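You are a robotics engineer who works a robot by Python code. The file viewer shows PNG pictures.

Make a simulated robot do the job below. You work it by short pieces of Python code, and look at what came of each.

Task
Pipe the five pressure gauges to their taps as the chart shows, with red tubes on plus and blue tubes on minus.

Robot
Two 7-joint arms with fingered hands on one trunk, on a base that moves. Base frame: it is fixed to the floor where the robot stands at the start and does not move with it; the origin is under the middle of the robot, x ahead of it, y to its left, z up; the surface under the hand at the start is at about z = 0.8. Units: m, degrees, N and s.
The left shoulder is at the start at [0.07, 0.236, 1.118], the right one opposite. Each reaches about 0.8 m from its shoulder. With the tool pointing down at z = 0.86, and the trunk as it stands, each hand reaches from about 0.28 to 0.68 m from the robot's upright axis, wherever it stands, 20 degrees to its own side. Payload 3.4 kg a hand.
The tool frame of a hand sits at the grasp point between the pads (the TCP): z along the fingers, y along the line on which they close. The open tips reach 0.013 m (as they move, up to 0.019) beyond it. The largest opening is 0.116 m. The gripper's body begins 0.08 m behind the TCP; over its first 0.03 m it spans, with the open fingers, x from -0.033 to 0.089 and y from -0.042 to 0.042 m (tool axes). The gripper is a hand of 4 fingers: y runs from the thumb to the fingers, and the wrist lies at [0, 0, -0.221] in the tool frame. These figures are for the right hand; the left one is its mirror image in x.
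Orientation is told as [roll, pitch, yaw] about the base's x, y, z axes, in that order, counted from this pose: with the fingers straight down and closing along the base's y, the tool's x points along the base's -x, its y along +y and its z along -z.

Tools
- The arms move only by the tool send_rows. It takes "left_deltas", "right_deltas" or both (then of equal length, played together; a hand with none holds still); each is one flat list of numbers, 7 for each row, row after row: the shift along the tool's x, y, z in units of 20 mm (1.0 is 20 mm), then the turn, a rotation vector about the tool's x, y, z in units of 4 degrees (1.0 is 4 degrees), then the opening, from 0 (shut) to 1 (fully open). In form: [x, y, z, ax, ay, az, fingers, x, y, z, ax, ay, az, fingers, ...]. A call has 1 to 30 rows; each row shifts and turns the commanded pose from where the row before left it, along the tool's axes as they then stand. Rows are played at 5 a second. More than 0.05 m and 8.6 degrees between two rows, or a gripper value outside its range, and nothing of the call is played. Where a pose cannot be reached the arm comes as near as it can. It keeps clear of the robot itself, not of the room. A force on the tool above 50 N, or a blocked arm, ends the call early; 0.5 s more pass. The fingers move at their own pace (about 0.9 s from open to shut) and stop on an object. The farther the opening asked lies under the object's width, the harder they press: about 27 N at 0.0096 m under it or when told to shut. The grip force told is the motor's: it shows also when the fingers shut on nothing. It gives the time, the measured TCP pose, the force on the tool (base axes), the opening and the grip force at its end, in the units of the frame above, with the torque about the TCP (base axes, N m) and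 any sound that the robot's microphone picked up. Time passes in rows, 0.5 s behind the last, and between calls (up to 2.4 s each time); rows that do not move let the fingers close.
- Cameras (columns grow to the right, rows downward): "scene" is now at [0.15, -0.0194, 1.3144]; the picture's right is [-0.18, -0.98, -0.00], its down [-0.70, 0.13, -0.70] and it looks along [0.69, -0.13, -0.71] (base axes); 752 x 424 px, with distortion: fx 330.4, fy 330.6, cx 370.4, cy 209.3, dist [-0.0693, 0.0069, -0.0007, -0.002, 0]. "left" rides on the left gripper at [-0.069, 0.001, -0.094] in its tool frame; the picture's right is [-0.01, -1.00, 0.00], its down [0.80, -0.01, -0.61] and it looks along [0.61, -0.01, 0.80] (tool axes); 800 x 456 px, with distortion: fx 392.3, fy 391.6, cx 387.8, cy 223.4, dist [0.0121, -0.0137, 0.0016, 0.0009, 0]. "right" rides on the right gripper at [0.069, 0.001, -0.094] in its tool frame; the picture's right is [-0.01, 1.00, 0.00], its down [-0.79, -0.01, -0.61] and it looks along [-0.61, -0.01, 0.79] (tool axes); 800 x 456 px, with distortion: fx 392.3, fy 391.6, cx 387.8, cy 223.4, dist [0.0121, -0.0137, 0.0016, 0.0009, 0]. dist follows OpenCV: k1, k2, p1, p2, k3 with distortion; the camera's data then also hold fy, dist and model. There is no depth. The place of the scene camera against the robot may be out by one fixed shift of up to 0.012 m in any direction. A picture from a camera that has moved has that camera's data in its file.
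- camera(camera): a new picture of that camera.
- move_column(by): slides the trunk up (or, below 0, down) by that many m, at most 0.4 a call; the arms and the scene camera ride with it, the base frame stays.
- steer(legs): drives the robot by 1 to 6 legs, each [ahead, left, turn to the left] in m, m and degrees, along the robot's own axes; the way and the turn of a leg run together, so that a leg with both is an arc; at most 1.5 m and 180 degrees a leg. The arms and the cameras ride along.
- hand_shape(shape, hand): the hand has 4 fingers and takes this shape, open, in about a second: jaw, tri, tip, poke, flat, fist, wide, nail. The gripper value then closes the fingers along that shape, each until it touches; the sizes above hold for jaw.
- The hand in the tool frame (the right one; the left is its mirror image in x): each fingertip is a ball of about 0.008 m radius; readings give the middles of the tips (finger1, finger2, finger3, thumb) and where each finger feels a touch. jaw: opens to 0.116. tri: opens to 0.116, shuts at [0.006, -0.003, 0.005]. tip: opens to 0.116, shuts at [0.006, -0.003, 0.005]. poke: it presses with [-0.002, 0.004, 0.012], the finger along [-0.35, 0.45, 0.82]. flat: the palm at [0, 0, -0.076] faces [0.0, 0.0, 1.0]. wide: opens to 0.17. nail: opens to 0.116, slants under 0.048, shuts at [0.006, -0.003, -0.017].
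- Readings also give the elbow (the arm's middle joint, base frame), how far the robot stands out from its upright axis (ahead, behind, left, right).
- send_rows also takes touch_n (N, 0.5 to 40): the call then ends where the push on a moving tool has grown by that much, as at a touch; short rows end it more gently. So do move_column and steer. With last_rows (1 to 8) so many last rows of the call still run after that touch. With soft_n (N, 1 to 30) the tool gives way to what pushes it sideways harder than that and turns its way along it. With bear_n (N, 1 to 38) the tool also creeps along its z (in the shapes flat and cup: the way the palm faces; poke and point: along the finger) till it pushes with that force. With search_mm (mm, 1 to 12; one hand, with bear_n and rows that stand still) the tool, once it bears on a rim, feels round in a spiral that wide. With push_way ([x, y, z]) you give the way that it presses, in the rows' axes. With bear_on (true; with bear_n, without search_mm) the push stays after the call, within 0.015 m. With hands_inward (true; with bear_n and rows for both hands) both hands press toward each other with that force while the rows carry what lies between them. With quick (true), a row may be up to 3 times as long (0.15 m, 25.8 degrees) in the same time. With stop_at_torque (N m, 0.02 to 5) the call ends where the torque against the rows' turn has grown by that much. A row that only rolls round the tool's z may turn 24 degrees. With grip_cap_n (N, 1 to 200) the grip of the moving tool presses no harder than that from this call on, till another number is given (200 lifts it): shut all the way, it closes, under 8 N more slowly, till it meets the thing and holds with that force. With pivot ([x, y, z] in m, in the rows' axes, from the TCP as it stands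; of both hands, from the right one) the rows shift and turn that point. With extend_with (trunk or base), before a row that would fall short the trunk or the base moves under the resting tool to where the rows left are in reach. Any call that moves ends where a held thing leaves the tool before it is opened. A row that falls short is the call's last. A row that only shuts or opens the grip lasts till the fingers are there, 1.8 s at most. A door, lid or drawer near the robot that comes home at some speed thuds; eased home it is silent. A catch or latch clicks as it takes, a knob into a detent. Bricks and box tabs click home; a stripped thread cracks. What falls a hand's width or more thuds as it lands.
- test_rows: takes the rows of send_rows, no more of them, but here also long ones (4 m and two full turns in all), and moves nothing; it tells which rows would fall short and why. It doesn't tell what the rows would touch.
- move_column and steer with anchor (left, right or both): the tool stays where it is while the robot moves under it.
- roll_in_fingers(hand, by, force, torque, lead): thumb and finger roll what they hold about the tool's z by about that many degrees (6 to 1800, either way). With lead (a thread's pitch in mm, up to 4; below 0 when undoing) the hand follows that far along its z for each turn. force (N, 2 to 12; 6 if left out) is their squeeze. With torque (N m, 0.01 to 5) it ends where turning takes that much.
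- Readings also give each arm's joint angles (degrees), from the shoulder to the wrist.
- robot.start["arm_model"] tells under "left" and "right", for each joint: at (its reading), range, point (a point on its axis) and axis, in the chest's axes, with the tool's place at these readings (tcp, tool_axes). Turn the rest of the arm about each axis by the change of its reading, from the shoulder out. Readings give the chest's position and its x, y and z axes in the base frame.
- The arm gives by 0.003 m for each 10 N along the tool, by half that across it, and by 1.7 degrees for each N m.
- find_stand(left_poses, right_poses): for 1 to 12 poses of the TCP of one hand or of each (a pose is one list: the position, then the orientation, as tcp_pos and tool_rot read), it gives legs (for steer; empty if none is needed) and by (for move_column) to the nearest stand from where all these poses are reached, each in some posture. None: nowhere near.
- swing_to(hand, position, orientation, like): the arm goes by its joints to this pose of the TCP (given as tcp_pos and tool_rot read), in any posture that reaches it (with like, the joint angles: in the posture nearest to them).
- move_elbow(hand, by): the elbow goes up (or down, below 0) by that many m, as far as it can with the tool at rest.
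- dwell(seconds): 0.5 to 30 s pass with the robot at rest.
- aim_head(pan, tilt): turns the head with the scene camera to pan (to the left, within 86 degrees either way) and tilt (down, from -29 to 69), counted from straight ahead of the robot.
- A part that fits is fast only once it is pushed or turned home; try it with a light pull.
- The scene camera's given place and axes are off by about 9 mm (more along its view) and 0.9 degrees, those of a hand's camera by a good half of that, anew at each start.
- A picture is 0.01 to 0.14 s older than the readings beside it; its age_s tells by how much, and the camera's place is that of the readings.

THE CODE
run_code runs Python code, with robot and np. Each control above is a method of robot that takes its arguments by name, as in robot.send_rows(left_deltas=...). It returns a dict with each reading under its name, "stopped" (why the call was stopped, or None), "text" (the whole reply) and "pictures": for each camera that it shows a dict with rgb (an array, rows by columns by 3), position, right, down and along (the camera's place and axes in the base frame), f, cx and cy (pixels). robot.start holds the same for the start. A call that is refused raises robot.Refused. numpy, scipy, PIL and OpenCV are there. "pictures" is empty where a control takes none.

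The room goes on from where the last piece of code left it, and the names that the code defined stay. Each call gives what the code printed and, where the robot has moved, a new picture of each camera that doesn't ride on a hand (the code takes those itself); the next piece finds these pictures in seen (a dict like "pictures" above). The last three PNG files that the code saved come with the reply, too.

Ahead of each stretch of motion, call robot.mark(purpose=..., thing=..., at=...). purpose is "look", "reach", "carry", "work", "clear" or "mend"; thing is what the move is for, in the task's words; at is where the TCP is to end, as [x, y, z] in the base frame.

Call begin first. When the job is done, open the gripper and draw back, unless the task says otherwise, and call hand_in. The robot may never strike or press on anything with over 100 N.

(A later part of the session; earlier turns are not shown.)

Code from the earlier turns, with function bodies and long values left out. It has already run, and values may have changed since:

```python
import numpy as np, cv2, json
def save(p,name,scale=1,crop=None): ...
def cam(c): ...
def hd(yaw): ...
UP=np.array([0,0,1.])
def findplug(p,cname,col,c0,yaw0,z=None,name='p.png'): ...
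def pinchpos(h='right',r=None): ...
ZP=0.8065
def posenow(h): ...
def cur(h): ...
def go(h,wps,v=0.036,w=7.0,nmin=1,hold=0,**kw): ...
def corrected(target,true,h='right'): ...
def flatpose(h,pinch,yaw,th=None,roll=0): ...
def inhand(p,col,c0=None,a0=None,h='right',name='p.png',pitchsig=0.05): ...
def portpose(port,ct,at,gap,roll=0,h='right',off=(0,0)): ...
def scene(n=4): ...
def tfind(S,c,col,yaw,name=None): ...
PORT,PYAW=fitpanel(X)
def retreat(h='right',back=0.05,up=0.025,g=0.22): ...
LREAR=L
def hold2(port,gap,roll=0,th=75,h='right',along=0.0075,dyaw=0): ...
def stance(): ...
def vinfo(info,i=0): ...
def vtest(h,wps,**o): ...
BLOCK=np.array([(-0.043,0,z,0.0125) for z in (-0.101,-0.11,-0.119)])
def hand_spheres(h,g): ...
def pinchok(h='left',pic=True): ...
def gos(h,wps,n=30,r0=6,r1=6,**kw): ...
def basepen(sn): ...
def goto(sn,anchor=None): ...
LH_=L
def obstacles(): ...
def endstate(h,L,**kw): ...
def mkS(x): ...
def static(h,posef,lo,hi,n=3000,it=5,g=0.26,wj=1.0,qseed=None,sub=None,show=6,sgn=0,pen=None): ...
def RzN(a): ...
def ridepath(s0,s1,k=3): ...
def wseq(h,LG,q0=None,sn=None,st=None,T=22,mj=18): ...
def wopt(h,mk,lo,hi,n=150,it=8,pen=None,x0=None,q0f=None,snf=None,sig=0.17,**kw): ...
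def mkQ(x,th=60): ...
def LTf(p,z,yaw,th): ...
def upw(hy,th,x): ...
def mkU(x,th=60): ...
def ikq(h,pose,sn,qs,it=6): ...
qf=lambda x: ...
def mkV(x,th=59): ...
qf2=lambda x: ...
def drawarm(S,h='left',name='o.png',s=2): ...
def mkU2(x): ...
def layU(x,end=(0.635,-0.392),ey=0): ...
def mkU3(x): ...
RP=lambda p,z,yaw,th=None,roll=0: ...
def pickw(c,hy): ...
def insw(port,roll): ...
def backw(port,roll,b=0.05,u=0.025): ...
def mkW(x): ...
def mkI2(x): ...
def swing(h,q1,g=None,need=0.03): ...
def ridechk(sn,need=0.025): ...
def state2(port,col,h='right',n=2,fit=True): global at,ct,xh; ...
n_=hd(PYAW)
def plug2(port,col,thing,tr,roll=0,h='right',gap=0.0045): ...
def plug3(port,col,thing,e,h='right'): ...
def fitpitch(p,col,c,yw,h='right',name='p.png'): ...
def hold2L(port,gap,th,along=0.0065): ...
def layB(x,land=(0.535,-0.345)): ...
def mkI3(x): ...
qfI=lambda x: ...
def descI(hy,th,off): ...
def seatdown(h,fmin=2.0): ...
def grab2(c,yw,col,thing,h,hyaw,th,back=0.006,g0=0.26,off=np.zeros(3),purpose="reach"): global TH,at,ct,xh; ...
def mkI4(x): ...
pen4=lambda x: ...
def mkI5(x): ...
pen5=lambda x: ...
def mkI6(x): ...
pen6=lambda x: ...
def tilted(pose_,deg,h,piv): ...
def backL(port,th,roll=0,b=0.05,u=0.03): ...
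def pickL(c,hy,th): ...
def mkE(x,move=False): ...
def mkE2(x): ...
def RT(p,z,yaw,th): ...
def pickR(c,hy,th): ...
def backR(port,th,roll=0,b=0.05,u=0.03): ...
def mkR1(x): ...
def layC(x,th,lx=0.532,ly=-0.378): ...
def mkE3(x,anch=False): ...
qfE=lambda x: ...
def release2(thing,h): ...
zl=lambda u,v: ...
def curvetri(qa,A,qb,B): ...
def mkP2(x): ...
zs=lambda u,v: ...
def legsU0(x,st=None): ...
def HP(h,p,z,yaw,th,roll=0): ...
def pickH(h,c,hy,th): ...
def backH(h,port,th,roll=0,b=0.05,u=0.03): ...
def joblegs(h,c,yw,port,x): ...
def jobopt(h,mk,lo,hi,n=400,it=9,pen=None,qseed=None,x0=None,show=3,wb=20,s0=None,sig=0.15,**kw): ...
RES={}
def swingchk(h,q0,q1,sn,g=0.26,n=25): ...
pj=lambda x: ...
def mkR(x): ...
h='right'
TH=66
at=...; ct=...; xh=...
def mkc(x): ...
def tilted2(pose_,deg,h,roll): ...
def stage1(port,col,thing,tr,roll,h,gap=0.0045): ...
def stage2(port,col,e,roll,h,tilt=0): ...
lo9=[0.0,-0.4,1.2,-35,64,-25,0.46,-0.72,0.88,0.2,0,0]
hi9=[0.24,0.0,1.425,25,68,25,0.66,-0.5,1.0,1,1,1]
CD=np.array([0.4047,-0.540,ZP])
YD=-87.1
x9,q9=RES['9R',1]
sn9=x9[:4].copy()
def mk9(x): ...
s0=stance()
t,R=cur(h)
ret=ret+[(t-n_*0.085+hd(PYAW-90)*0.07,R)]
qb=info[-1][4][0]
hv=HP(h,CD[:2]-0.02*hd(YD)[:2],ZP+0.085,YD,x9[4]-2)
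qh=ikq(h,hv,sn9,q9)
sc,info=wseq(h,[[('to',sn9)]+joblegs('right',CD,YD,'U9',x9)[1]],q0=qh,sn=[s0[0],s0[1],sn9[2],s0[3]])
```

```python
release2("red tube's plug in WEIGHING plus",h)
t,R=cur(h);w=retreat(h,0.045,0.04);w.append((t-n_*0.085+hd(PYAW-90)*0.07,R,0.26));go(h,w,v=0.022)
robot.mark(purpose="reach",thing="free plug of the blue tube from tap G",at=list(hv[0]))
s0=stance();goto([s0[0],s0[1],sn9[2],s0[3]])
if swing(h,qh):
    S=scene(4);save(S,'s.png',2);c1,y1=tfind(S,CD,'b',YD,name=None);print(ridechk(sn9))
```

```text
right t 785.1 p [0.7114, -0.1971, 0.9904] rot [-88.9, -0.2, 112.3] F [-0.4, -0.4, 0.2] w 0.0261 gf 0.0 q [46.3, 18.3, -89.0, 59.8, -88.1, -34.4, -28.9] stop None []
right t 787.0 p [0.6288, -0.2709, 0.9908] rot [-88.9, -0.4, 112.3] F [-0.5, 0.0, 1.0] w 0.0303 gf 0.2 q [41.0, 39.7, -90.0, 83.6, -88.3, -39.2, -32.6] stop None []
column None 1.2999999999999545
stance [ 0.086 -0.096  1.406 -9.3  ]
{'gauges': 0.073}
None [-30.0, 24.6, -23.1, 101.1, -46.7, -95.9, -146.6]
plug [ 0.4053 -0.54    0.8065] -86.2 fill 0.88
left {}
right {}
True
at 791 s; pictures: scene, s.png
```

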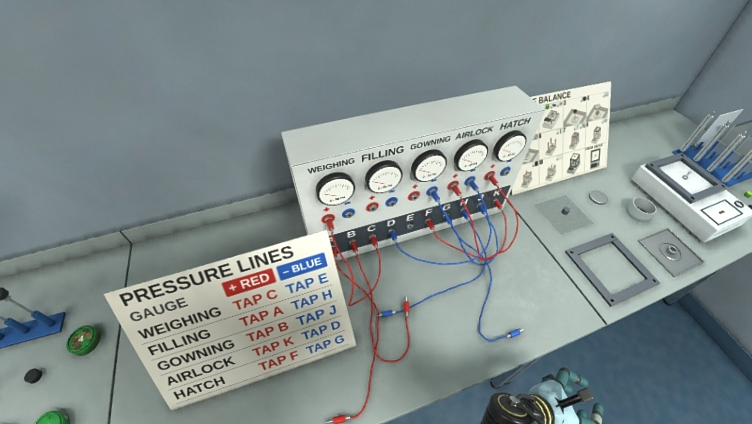

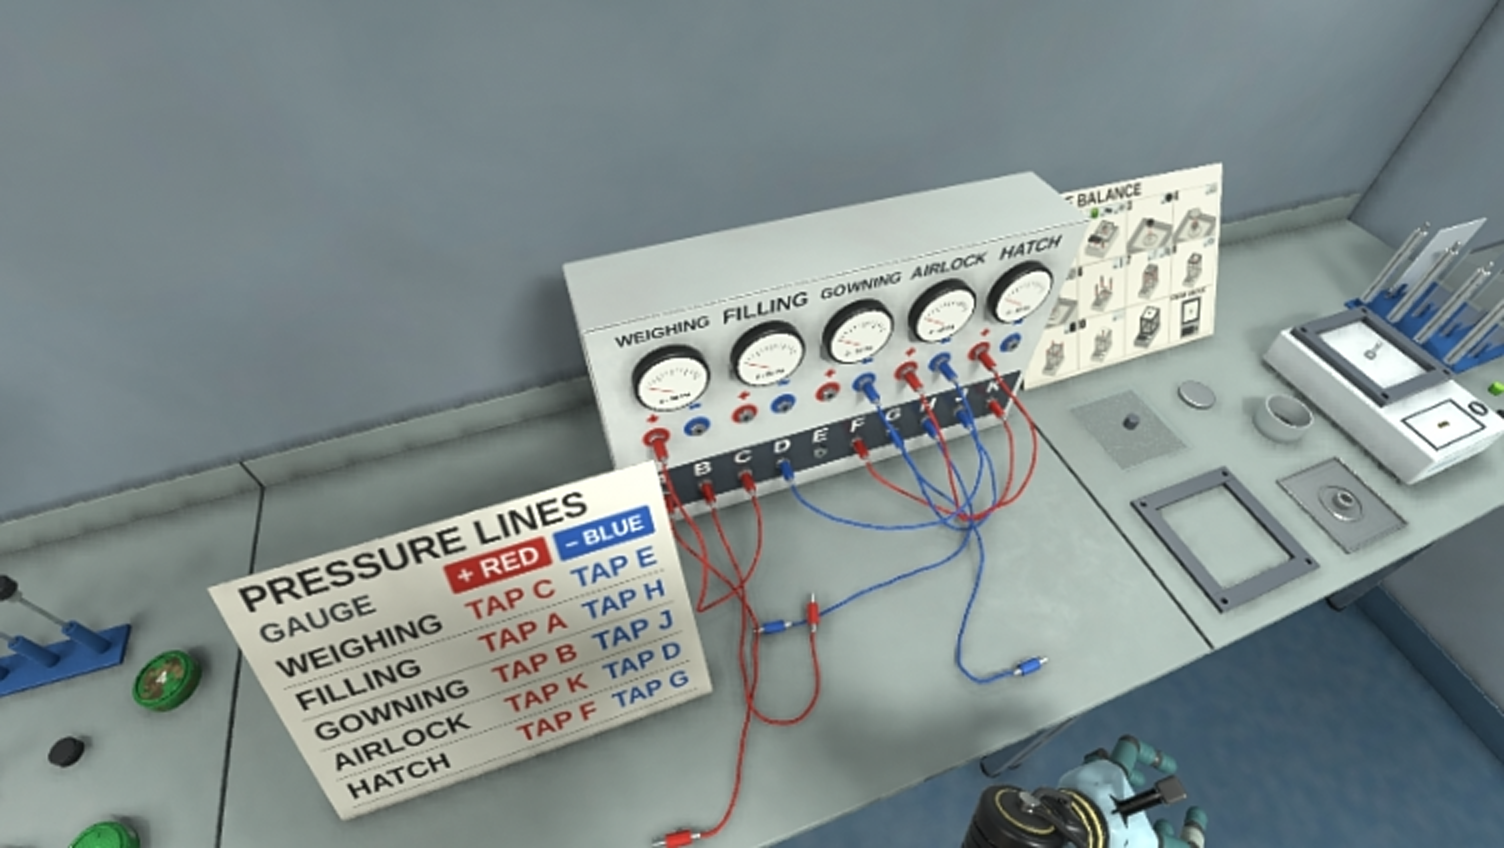

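```python
goto(sn9)
p=cam(h);c,yw=findplug(p,h,'b',CD,YD);save(p,'r.png',1.5);print(fitpitch(p,'b',c,yw,h,name=None),pinchpos(h))
```

```text
steer None 1.7999999999999545 []
stance [ 0.212 -0.096  1.405 -3.4  ]
plug [ 0.4072 -0.5418  0.8065] -87.1 fill 0.98
x,y,yaw,pitch [  0.4071  -0.5417 -87.1823   5.5264] 0.98
[  0.4071  -0.5417 -87.1823   5.5264] [ 0.404  -0.5197  0.8922]
at 793 s; pictures: scene, p.png, r.png
```

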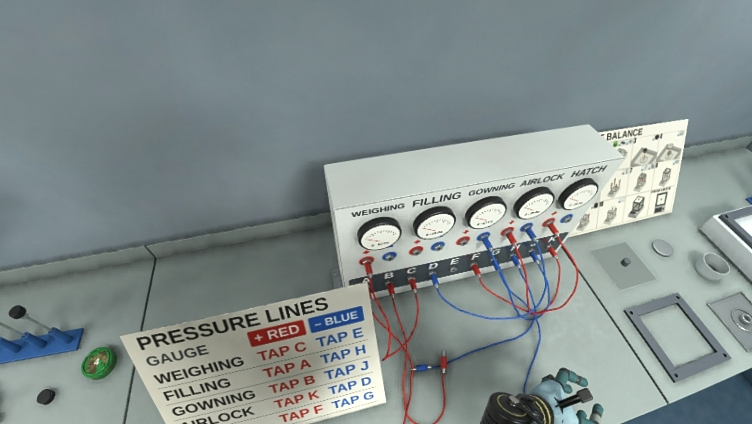

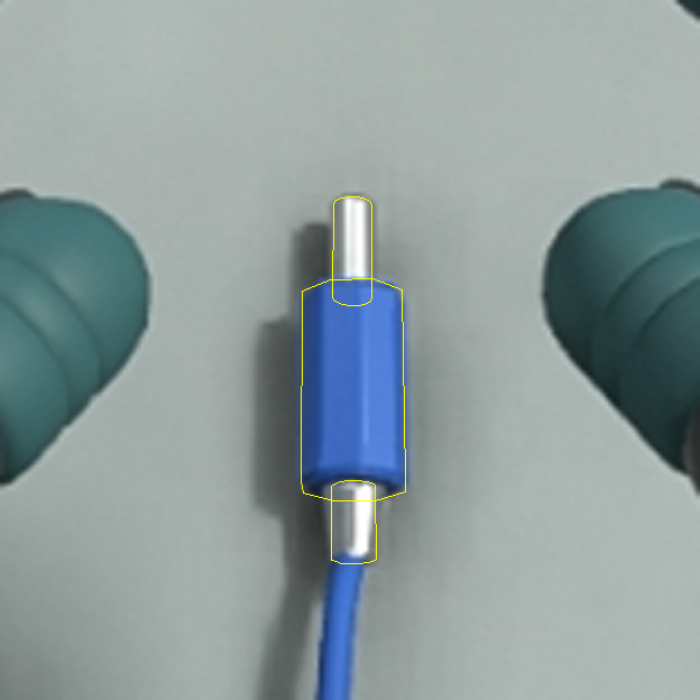

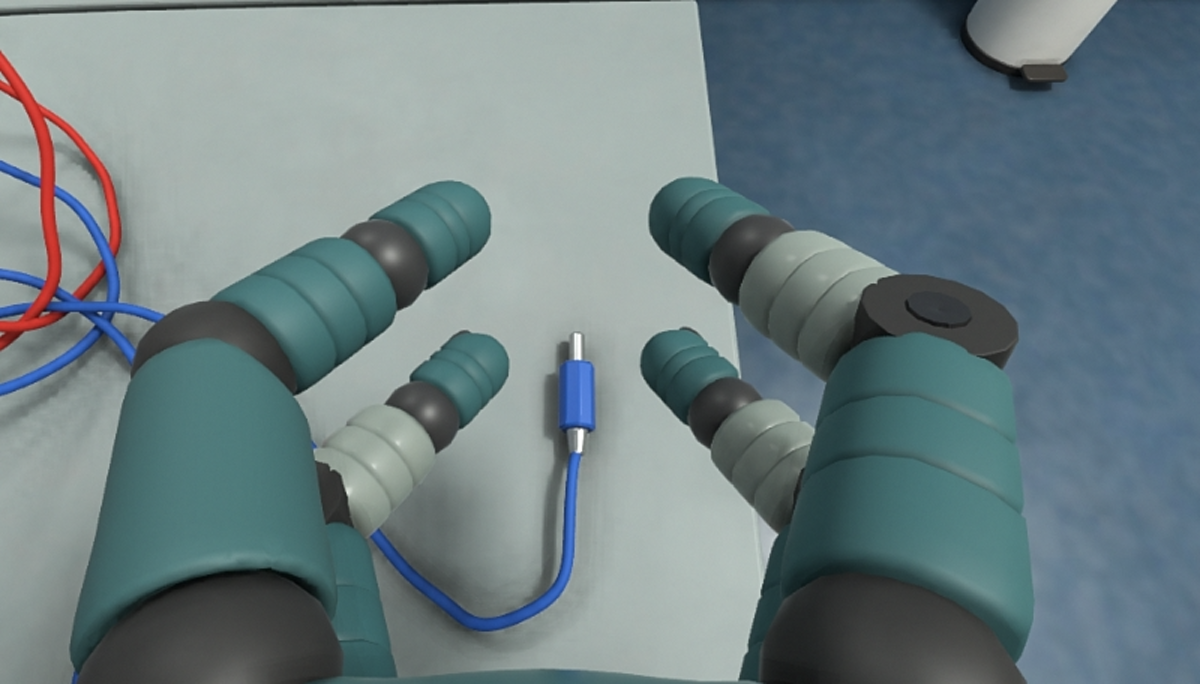

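```python
def pickup(c,yw,col,thing,h,th=66,back=0.0068,g0=0.22,dest=None,dname=''):
    global TH,ct,at,xh
    TH=th;tr=posenow(h);g=c-0.0075*hd(yw);tg=corrected(flatpose(h,[g[0],g[1],ZP+0.022],yw,th),tr,h)
    if not vtest(h,[tg],g=g0,need=0.0): print('CHECK PATH');return False
    go(h,[(tg[0],tg[1],g0)],v=0.02)
    p=cam(h);c2,yw2=findplug(p,h,col,c,yw);x=fitpitch(p,col,c2,yw2,h,name=None)
    if np.linalg.norm(c2-c)>0.005 or abs(yw2-yw)>6 or abs(x[3]-3)>6: print('LOOK FIRST');save(p,h[0]+'.png',1.5);return False
    if not grab2(c2,yw2,col,thing,h,yw2,th,back=back,g0=g0): return False
    t,R=cur(h);robot.mark(purpose="carry",thing=dname,at=list(dest))
    go(h,[(t+UP*0.03,R)],v=0.012);p=cam(h);ct,at,xh=inhand(p,col,xh,h=h);save(p,h[0]+'.png',1.5);return pinchok(h,False)
ok=pickup(c,yw,'b',"free plug of the blue tube from tap G",h,dest=hold2('U9',0.03,0,66)[0],dname="blue tube's plug to HATCH minus");print(ok)
```

```text
marg 21 err 0.0000 spd 14 len 1 [-20, 19, -25, 77, -50, -88, -137] {}
2 ['every row is in reach']
right t 794.6 p [0.4041, -0.5383, 0.8465] rot [0.6, 65.6, 93.4] F [0.3, -0.7, 0.4] w 0.0257 gf 0.1 q [-20.6, 19.8, -26.2, 77.7, -49.5, -88.5, -137.1] stop None []
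plug [ 0.4069 -0.5412  0.8065] -87.6 fill 0.97
x,y,yaw,pitch [  0.4069  -0.5411 -87.6638   1.8285] 0.97
right t 797.1 p [0.4065, -0.5382, 0.8271] rot [0.0, 65.8, 92.3] F [0.2, -0.8, 1.1] w 0.0258 gf 0.0 q [-17.1, 17.6, -27.1, 70.0, -50.2, -86.4, -133.9] stop stopped in row 10 (right hand): the force on the tool changed by as much as was asked; the commanded pose now lies on the row's line, as far along as the tool got ['right_touch: [-, [-0.0224, 0.0224, 0.0141], -, -]', "stopped in row 10 (right hand): the force on the tool changed by as much as was asked; the commanded pose now lies on the row's line, as far along as the tool got"]
right t 797.8 p [0.4068, -0.5381, 0.827] rot [-0.1, 65.9, 92.3] F [-0.6, 0.1, 3.6] w 0.0258 gf 0.0 q [-16.9, 17.5, -27.1, 69.7, -50.2, -86.4, -133.9] stop None ['right_touch: [-, [-0.0228, 0.0228, 0.0133], [-0.0228, -0.0232, 0.0136], -]']
right t 799.8 p [0.4065, -0.5383, 0.827] rot [0.3, 65.9, 92.5] F [-1.2, -1.1, 3.2] w 0.0007 gf 27.0 q [-16.9, 17.5, -27.1, 69.7, -50.2, -86.4, -133.9] stop None ['right_touch: [-, [-0.0192, 0.0086, 0.0065], [-0.0175, -0.004, 0.0043], -]']
z 0.8076145014402787 0.8076145263171298
in hand: along,lat,yaw,pitch,up [ 0.0066 -0.0025  2.0725  0.2934 -0.0007] fill 0.96
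pinch width 0.0217 contact offset mm [0.8 0.3 0.8]
right t 801.1 p [0.406, -0.538, 0.8568] rot [-0.1, 65.8, 92.1] F [0.3, 0.1, 0.2] w 0.0006 gf 27.6 q [-21.3, 20.5, -26.0, 80.5, -49.1, -90.0, -138.1] stop None ['right_touch: [-, [-0.0197, 0.0087, 0.0043], [-0.018, -0.0045, 0.0041], -]']
in hand: along,lat,yaw,pitch,up [ 0.0066 -0.0025  2.0991  0.2861 -0.0007] fill 0.95
pinch width 0.0223 contact offset mm [ 0.5 -0.1  0.3]
True
at 801 s; pictures: scene, p.png, r.png
```

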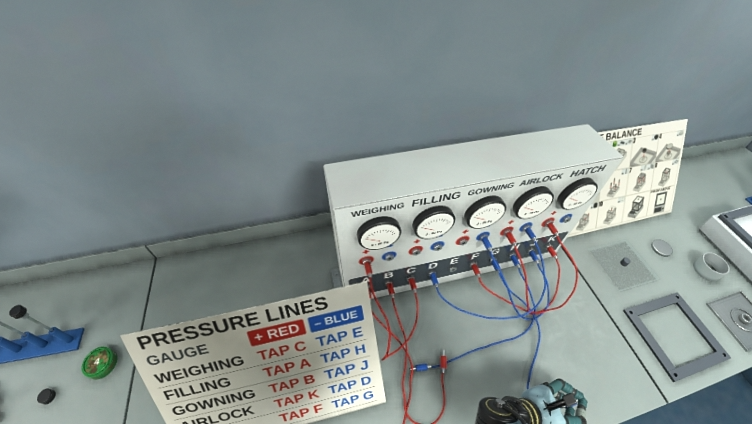

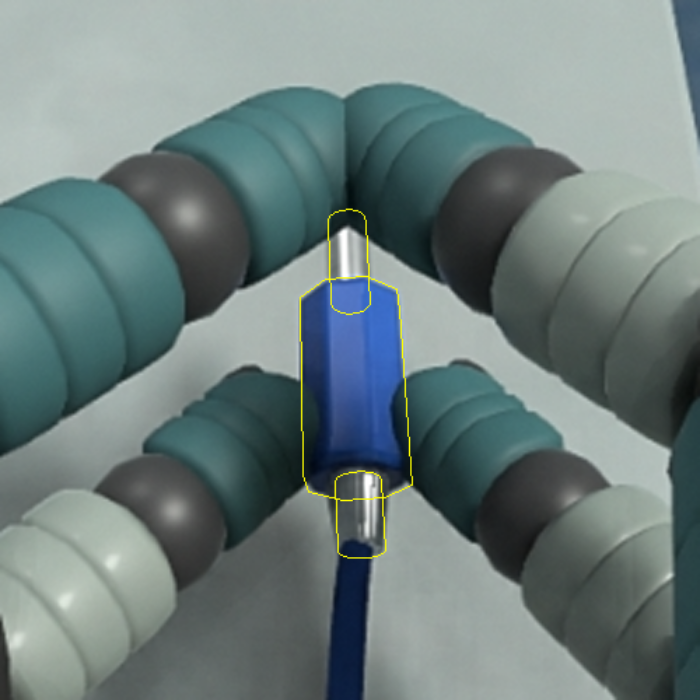

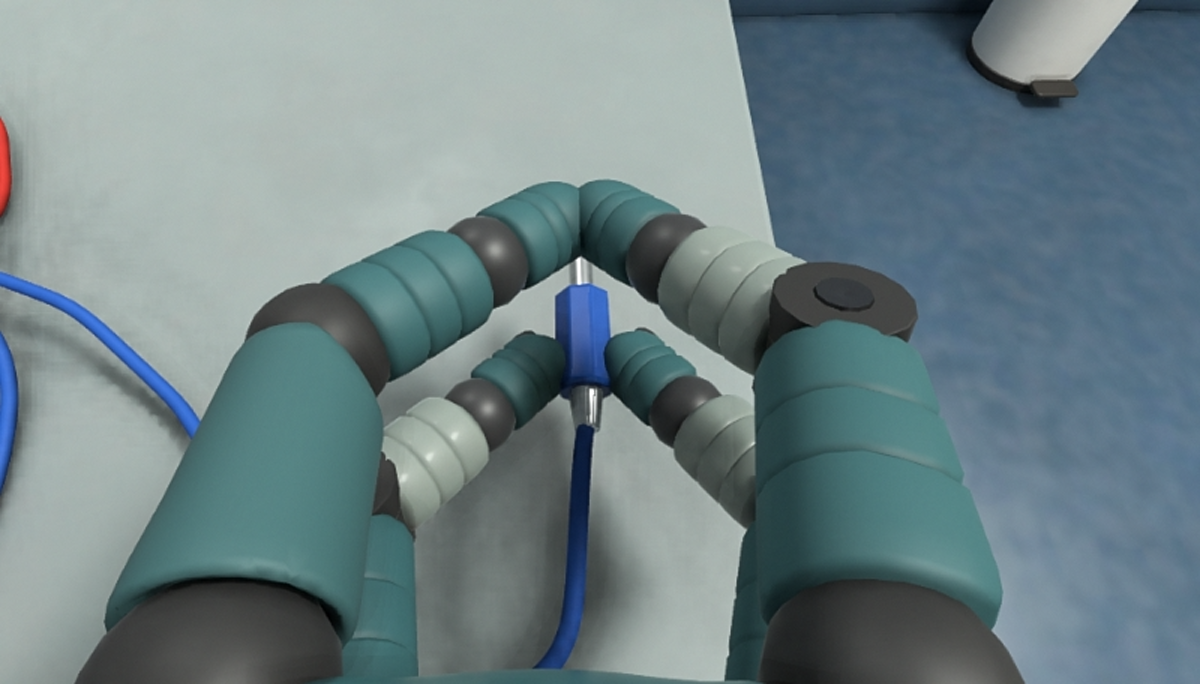

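```python
def mkc(x):
    roll=x[5];pp=portpose('U9',ct,at,0.035,roll,h)
    return [('rows',[HP(h,x[:2],x[2],yw+(PYAW-yw)*x[3],66,roll*x[4]),(pp[0]-n_*0.035+UP*0.008,pp[1]),pp],{'g':0,'want':0.025}),
            ('rows',[portpose('U9',ct,at,-0.0133,roll,h)],{'g':0,'skip':('panel','gauges'),'want':0.025}),
            ('rows',backH(h,'U9',68,roll,0.04,0.03),{'g':0.2,'skip':('panel','gauges')})]
xc=wopt(h,mkc,[0.46,-0.68,0.92,0.3,0.1,-10],[0.58,-0.55,1.0,0.95,0.9,8],n=80,it=5,mj=22)
wc=mkc(xc)[0][1];ROLL=xc[5]
if vtest(h,wc,g=0,need=0.015):
    gos(h,wc,n=26,r0=4,r1=5)
    p,tr,e=state2('U9','b',h);save(p,'r.png',1.5);print(pinchok(h,False))
```

```text
score -1.6 x [0.579, -0.604, 0.92, 0.918, 0.141, -0.008]
  marg 27 err 0.0000 spd 15 len 16 [2, 73, -42, 72, -128, -20, -64] {'gauges': 0.034}
  marg 21 err 0.0000 spd 12 len 1 [19, 66, -53, 62, -142, -17, -52] {}
  marg 22 err 0.0000 spd 10 len 1 [4, 77, -45, 73, -129, -23, -61] {}
  marg 31 err 0.0000 spd 15 len 16 [2, 73, -42, 72, -128, -20, -64] {'gauges': 0.034}
18 ['every row is in reach']
right t 807.4 p [0.6834, -0.6652, 1.0083] rot [-0.3, 65.6, -179.9] F [-0.8, -0.6, -0.4] w 0.0006 gf 27.3 q [1.2, 74.1, -43.1, 73.3, -125.7, -21.8, -66.9] stop None ['right_touch: [-, [-0.0192, 0.0087, 0.0042], [-0.0182, -0.0039, 0.0035], -]']
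in hand: along,lat,yaw,pitch,up [ 0.0068 -0.0023  2.5535  0.2794 -0.0007] fill 0.95
locate ['U9'] shift mm [-0.6  0.4 -0.6] rot [0.   0.01 0.  ] res px 0.05
gap,lat,up [36.5  2.8 -1.5] ang [0.6 0.2] F [-0.8, -0.6, -0.4]
pinch width 0.0223 contact offset mm [ 0.6  0.1 -0.1]
True
at 807 s; pictures: scene, p.png, r.png
```

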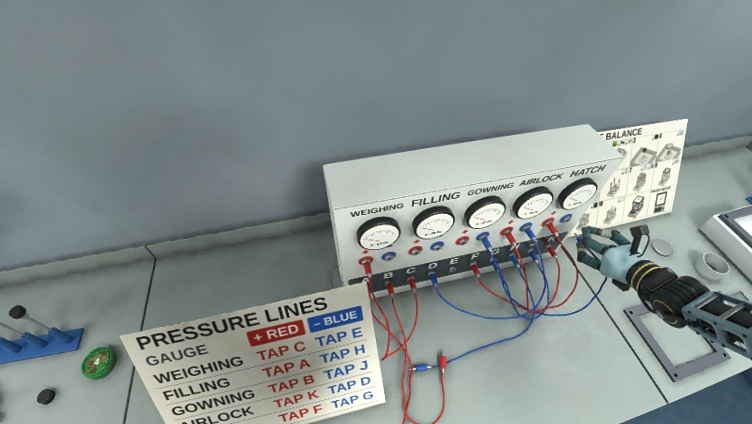

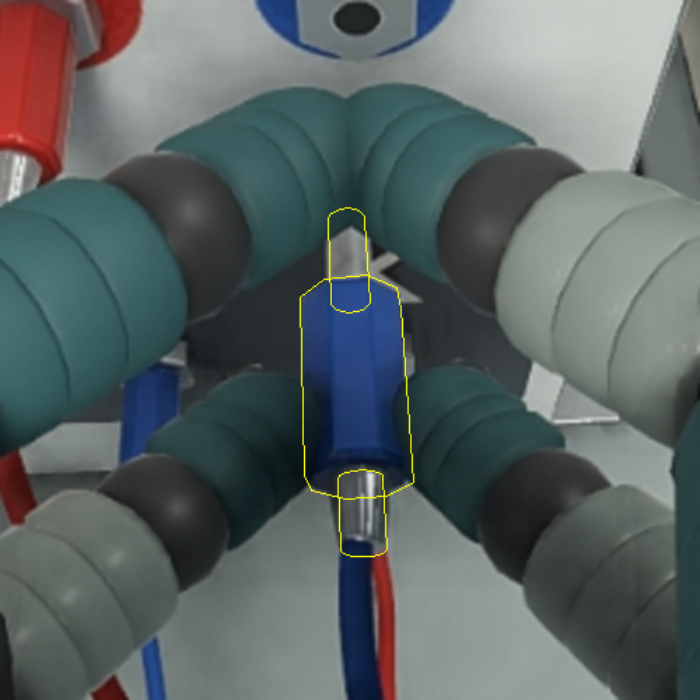

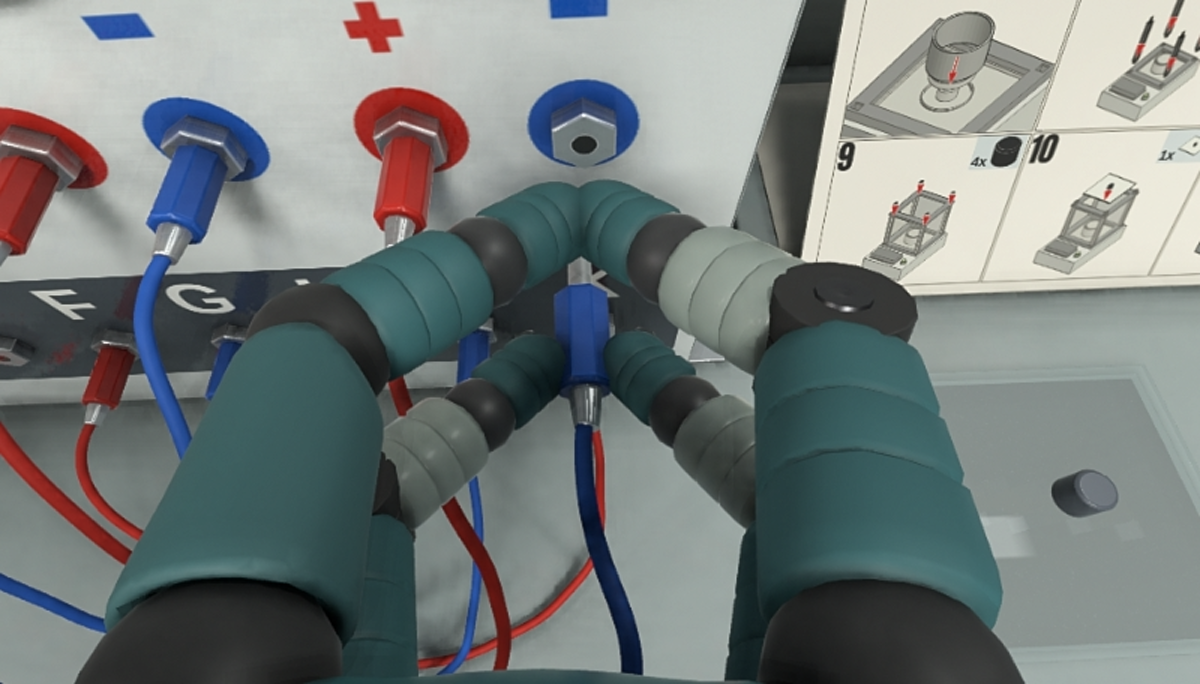

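```python
e=stage1('U9','b',"blue tube's plug into HATCH minus",tr,ROLL,h)
```

```text
right t 808.6 p [0.7144, -0.665, 1.0103] rot [-0.5, 65.7, 179.7] F [-0.2, 0.0, -0.1] w 0.0006 gf 26.9 q [11.5, 70.3, -48.3, 68.3, -133.9, -18.5, -59.9] stop None ['right_touch: [-, [-0.0186, 0.0085, 0.0047], [-0.0176, -0.0037, 0.0045], -]']
in hand: along,lat,yaw,pitch,up [ 0.0067 -0.0023  2.0448  0.2701 -0.0007] fill 0.94
no holes seen
gap,lat,up [5.  0.1 1.3] ang [-0.2  0.1] F [-0.2, 0.0, -0.1]
right t 809.8 p [0.7231, -0.6653, 1.0093] rot [-0.3, 65.6, 179.6] F [-2.3, -1.1, 0.4] w 0.0006 gf 26.8 q [15.2, 68.8, -50.9, 66.0, -136.8, -18.1, -57.1] stop None ['right_touch: [-, [-0.0192, 0.0091, 0.0036], [-0.0175, -0.0033, 0.0037], -]']
in hand: along,lat,yaw,pitch,up [ 0.0066 -0.0022  1.7744  0.2724 -0.0007] fill 0.96
no holes seen
gap,lat,up [-3.8  1.5 -0.4] ang [-0.6  0.2] F [-2.3, -1.1, 0.4]
at 810 s; pictures: scene, p.png, r.png
```

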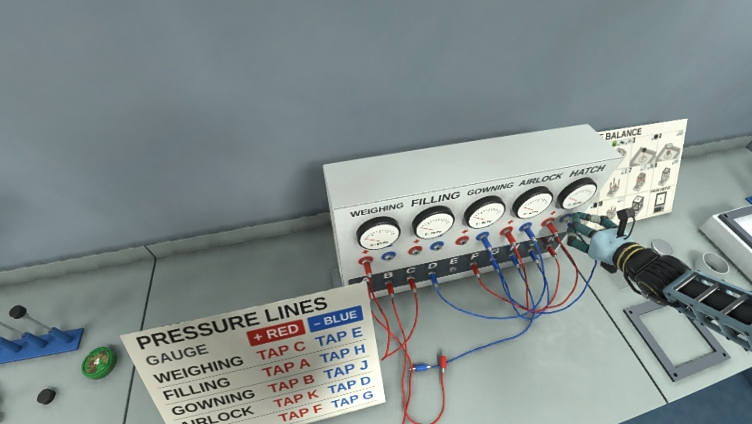

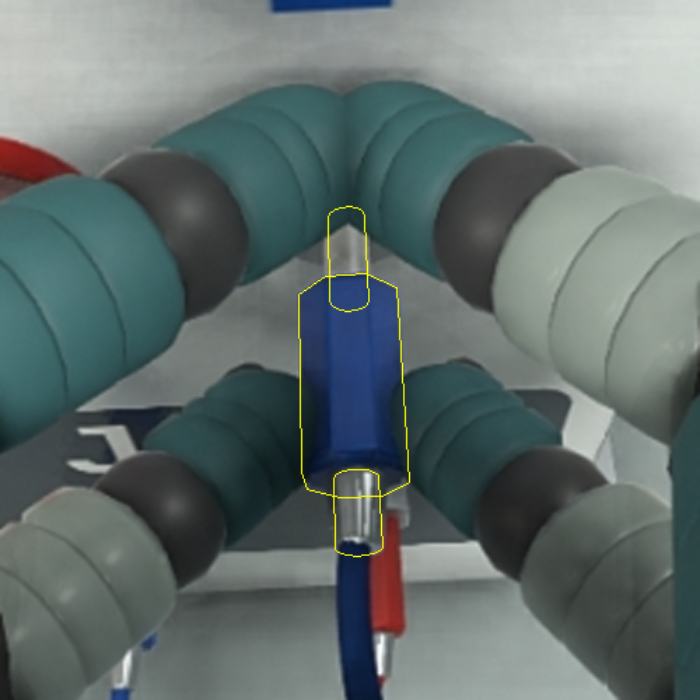

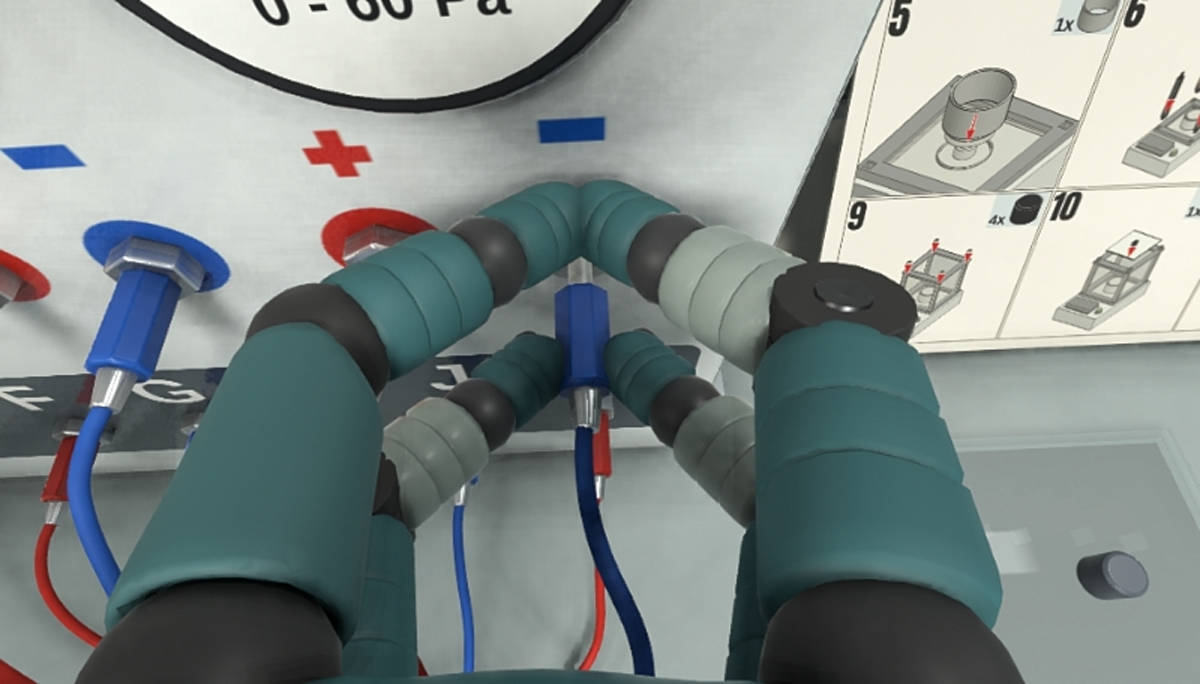

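```python
t,R=cur(h)
go(h,[(t+n_*0.004-hd(PYAW+90)*0.0005,R)],v=0.0028,touch_n=6)
p,tr,e=state2('U9','b',h,n=3);save(p,'z.png',5,(320,120,450,300))
if e[0]<-5.5: ok=stage2('U9','b',e,ROLL,h,tilt=2.5)
```

```text
right t 810.6 p [0.727, -0.6672, 1.0094] rot [-0.3, 65.5, 179.6] F [-4.1, -1.0, 0.1] w 0.0006 gf 27.1 q [17.1, 68.4, -52.5, 64.9, -138.2, -18.0, -55.5] stop None ['right_touch: [-, [-0.0191, 0.0085, 0.0036], [-0.0177, -0.0039, 0.0038], -]']
in hand: along,lat,yaw,pitch,up [ 0.0064 -0.0022  2.6173  0.2742 -0.0007] fill 0.96
no holes seen
gap,lat,up [-8.6 -0.6  0.1] ang [ 0.3 -0. ] F [-4.1, -1.0, 0.1]
right t 812.0 p [0.7345, -0.6659, 1.009] rot [-0.1, 68.0, 179.8] F [-12.1, 1.4, 1.0] w 0.0007 gf 26.6 q [18.2, 65.6, -52.3, 61.5, -138.8, -20.2, -56.3] stop None ['right_touch: [-, [-0.0196, 0.0084, 0.0043], [-0.0181, -0.0037, 0.0044], -]']
['heard: snap']
no holes seen
body to nut mm 0.6 fill 0.95 F [-12.1, 1.4, 1.0] T [0.02, 0.25, -0.01]
right t 813.0 p [0.7326, -0.6659, 1.0101] rot [-0.4, 68.2, 179.5] F [-1.6, 0.0, -0.7] w 0.0006 gf 27.1 q [16.3, 66.3, -50.9, 62.6, -137.3, -20.7, -57.8] stop None ['right_touch: [-, [-0.0185, 0.0093, 0.0043], [-0.0184, -0.0036, 0.0043], -]']
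[]
no holes seen
body to nut mm -0.7 fill 0.95 F [-1.6, 0.0, -0.7] T [0.02, 0.01, 0.0]
right t 813.6 p [0.7318, -0.6667, 1.0093] rot [-0.5, 68.3, 179.6] F [5.1, 1.0, -0.3] w 0.0006 gf 27.2 q [15.5, 66.4, -50.2, 62.9, -136.7, -21.2, -58.5] stop None ['right_touch: [-, [-0.0194, 0.0091, 0.004], [-0.0178, -0.0039, 0.003], -]']
[]
no holes seen
body to nut mm 0.1 fill 0.96 F [5.1, 1.0, -0.3] T [0.03, -0.11, 0.01]
OK U9
at 814 s; pictures: scene, z.png, p.png
```

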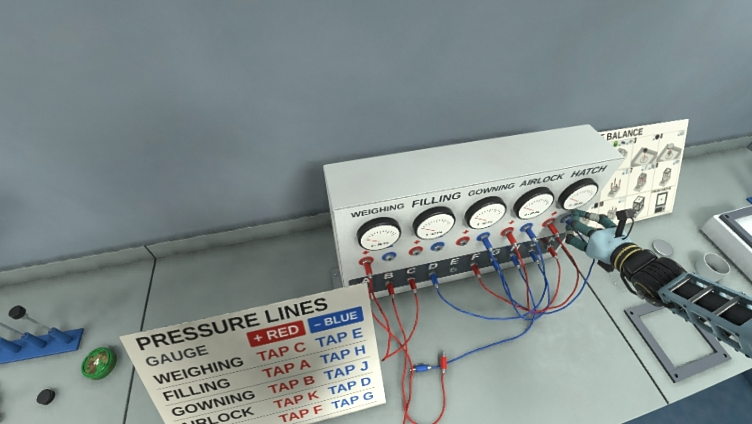

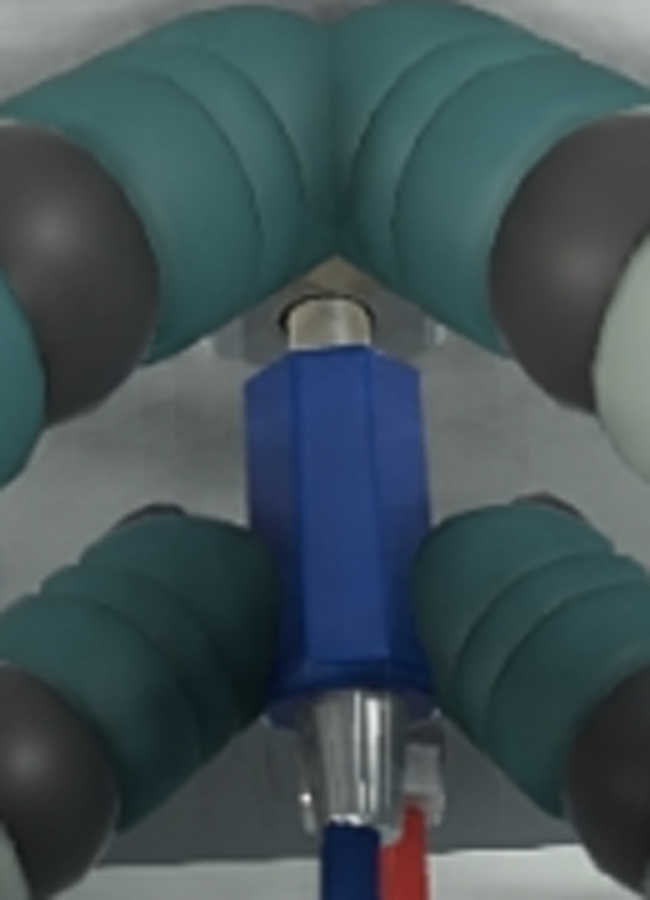

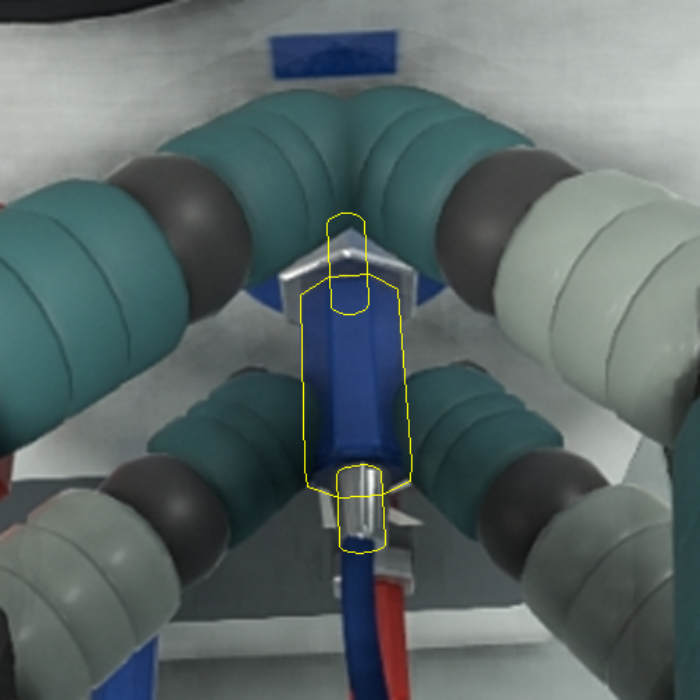

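```python
print(BLOCK)
for g in (0,0.3,0.5): print(g,hand_spheres('left',g)[:7].round(4).tolist())
pics=[k for k,v in globals().items() if isinstance(v,dict) and 'rgb' in v]
for k in pics: print(k,np.round(globals()[k]['position'],2),np.round(globals()[k]['along'],2),globals()[k]['rgb'].shape[:2])
```

```text
[[-0.043   0.     -0.101   0.0125]
 [-0.043   0.     -0.11    0.0125]
 [-0.043   0.     -0.119   0.0125]]
0 [[0.019, 0.008, 0.005, 0.008], [0.019, 0.0205, -0.011, 0.009], [0.019, 0.0306, -0.028, 0.0105], [0.019, 0.0406, -0.044, 0.015], [0.019, 0.037, -0.063, 0.013], [0.019, 0.03, -0.085, 0.014], [0.019, 0.028, -0.11, 0.014]]
0.3 [[0.019, 0.0254, 0.005, 0.008], [0.019, 0.0335, -0.011, 0.009], [0.019, 0.0384, -0.028, 0.0105], [0.019, 0.0432, -0.044, 0.015], [0.019, 0.037, -0.063, 0.013], [0.019, 0.03, -0.085, 0.014], [0.019, 0.028, -0.11, 0.014]]
0.5 [[0.019, 0.037, 0.005, 0.008], [0.019, 0.0422, -0.011, 0.009], [0.019, 0.0436, -0.028, 0.0105], [0.019, 0.0449, -0.044, 0.015], [0.019, 0.037, -0.063, 0.013], [0.019, 0.03, -0.085, 0.014], [0.019, 0.028, -0.11, 0.014]]
v [0.47 0.09 1.37] [-0.61 -0.01 -0.8 ] (456, 800)
P [ 0.22 -0.23  1.5 ] [ 0.42 -0.14 -0.9 ] (424, 752)
S [ 0.23 -0.13  1.6 ] [ 0.64 -0.2  -0.74] (424, 752)
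Rr [ 0.36 -0.31  1.08] [ 0.61 -0.   -0.8 ] (456, 800)
R1 [ 0.36 -0.31  1.08] [ 0.61 -0.   -0.8 ] (456, 800)
S2 [ 0.14 -0.07  1.34] [ 0.66 -0.51 -0.55] (424, 752)
R2 [ 0.36 -0.31  1.08] [ 0.61 -0.   -0.8 ] (456, 800)
L1 [0.6  0.14 1.38] [ 0.13 -0.   -0.99] (456, 800)
p [ 0.67 -0.67  1.11] [ 0.47  0.01 -0.88] (456, 800)
S3 [ 0.17 -0.25  1.39] [ 0.64 -0.23 -0.73] (424, 752)
R3 [ 0.39 -0.52  1.16] [ 0.61 -0.01 -0.8 ] (456, 800)
L3 [ 0.63 -0.08  1.46] [ 0.13 -0.01 -0.99] (456, 800)
TP [ 0.07  0.   -0.09] [-0.61 -0.    0.79] (456, 800)
TPL [-0.07 -0.   -0.09] [ 0.61 -0.01  0.8 ] (456, 800)
q [ 0.23 -0.13  1.53] [ 0.63 -0.18 -0.76] (424, 752)
pa [ 0.65 -0.35  0.99] [ 0.58  0.06 -0.82] (456, 800)
R4 [ 0.67 -0.61  0.98] [ 0.04 -0.54 -0.84] (456, 800)
S4 [ 0.26 -0.25  1.35] [ 0.64 -0.24 -0.73] (424, 752)
q2 [ 0.36 -0.31  1.09] [ 0.61 -0.01 -0.79] (456, 800)
R5 [ 0.68 -0.64  0.92] [ 0.06 -0.54 -0.84] (456, 800)
R6 [ 0.68 -0.64  0.93] [ 0.06 -0.54 -0.84] (456, 800)
R7 [ 0.61 -0.65  1.  ] [ 0.06 -0.53 -0.84] (456, 800)
R8 [ 0.63 -0.68  0.99] [ 0.52  0.05 -0.85] (456, 800)
S8 [ 0.21 -0.25  1.4 ] [ 0.64 -0.24 -0.73] (424, 752)
R9 [ 0.66 -0.67  0.99] [ 0.53  0.02 -0.85] (456, 800)
S9 [ 0.21 -0.25  1.4 ] [ 0.64 -0.24 -0.73] (424, 752)
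pr [ 0.33 -0.67  1.04] [ 0.5   0.11 -0.86] (456, 800)
RCOL [ 0.42 -0.31  0.97] [-0.26  0.55 -0.79] (456, 800)
PA [ 0.65 -0.45  1.1 ] [ 0.61  0.02 -0.79] (456, 800)
LREAR [ 0.82 -0.08  1.61] [ 0.13 -0.01 -0.99] (456, 800)
LCOL [0.43 0.3  0.98] [-0.4   0.   -0.92] (456, 800)
SLH [ 0.22 -0.23  1.51] [ 0.42 -0.14 -0.9 ] (424, 752)
LNAIL [0.45 0.3  0.94] [-0.39  0.01 -0.92] (456, 800)
LFALL [0.69 0.31 1.43] [ 0.2  -0.05 -0.98] (456, 800)
ql [ 0.45 -0.48  1.24] [ 0.17 -0.26 -0.95] (456, 800)
qs [ 0.2  -0.26  1.25] [ 0.63 -0.18 -0.76] (424, 752)
PRA [ 0.61 -0.29  0.89] [ 0.54  0.82 -0.16] (456, 800)
qt [ 0.61 -0.29  0.89] [ 0.54  0.83 -0.15] (456, 800)
LH_ [0.87 0.24 1.13] [-0.14  0.03 -0.99] (456, 800)
LF2 [0.72 0.08 1.26] [-0.02  0.05 -1.  ] (456, 800)
at 814 s; pictures: none, as the robot has not moved
```

```python
save(LREAR,'a.png',2);save(LH_,'b.png',2);print(LREAR['right'],LREAR['down'])
```

```text
[ 0.0083 -0.9999  0.0068] [-0.9916 -0.0091 -0.1295]
at 814 s; pictures: a.png, b.png
```

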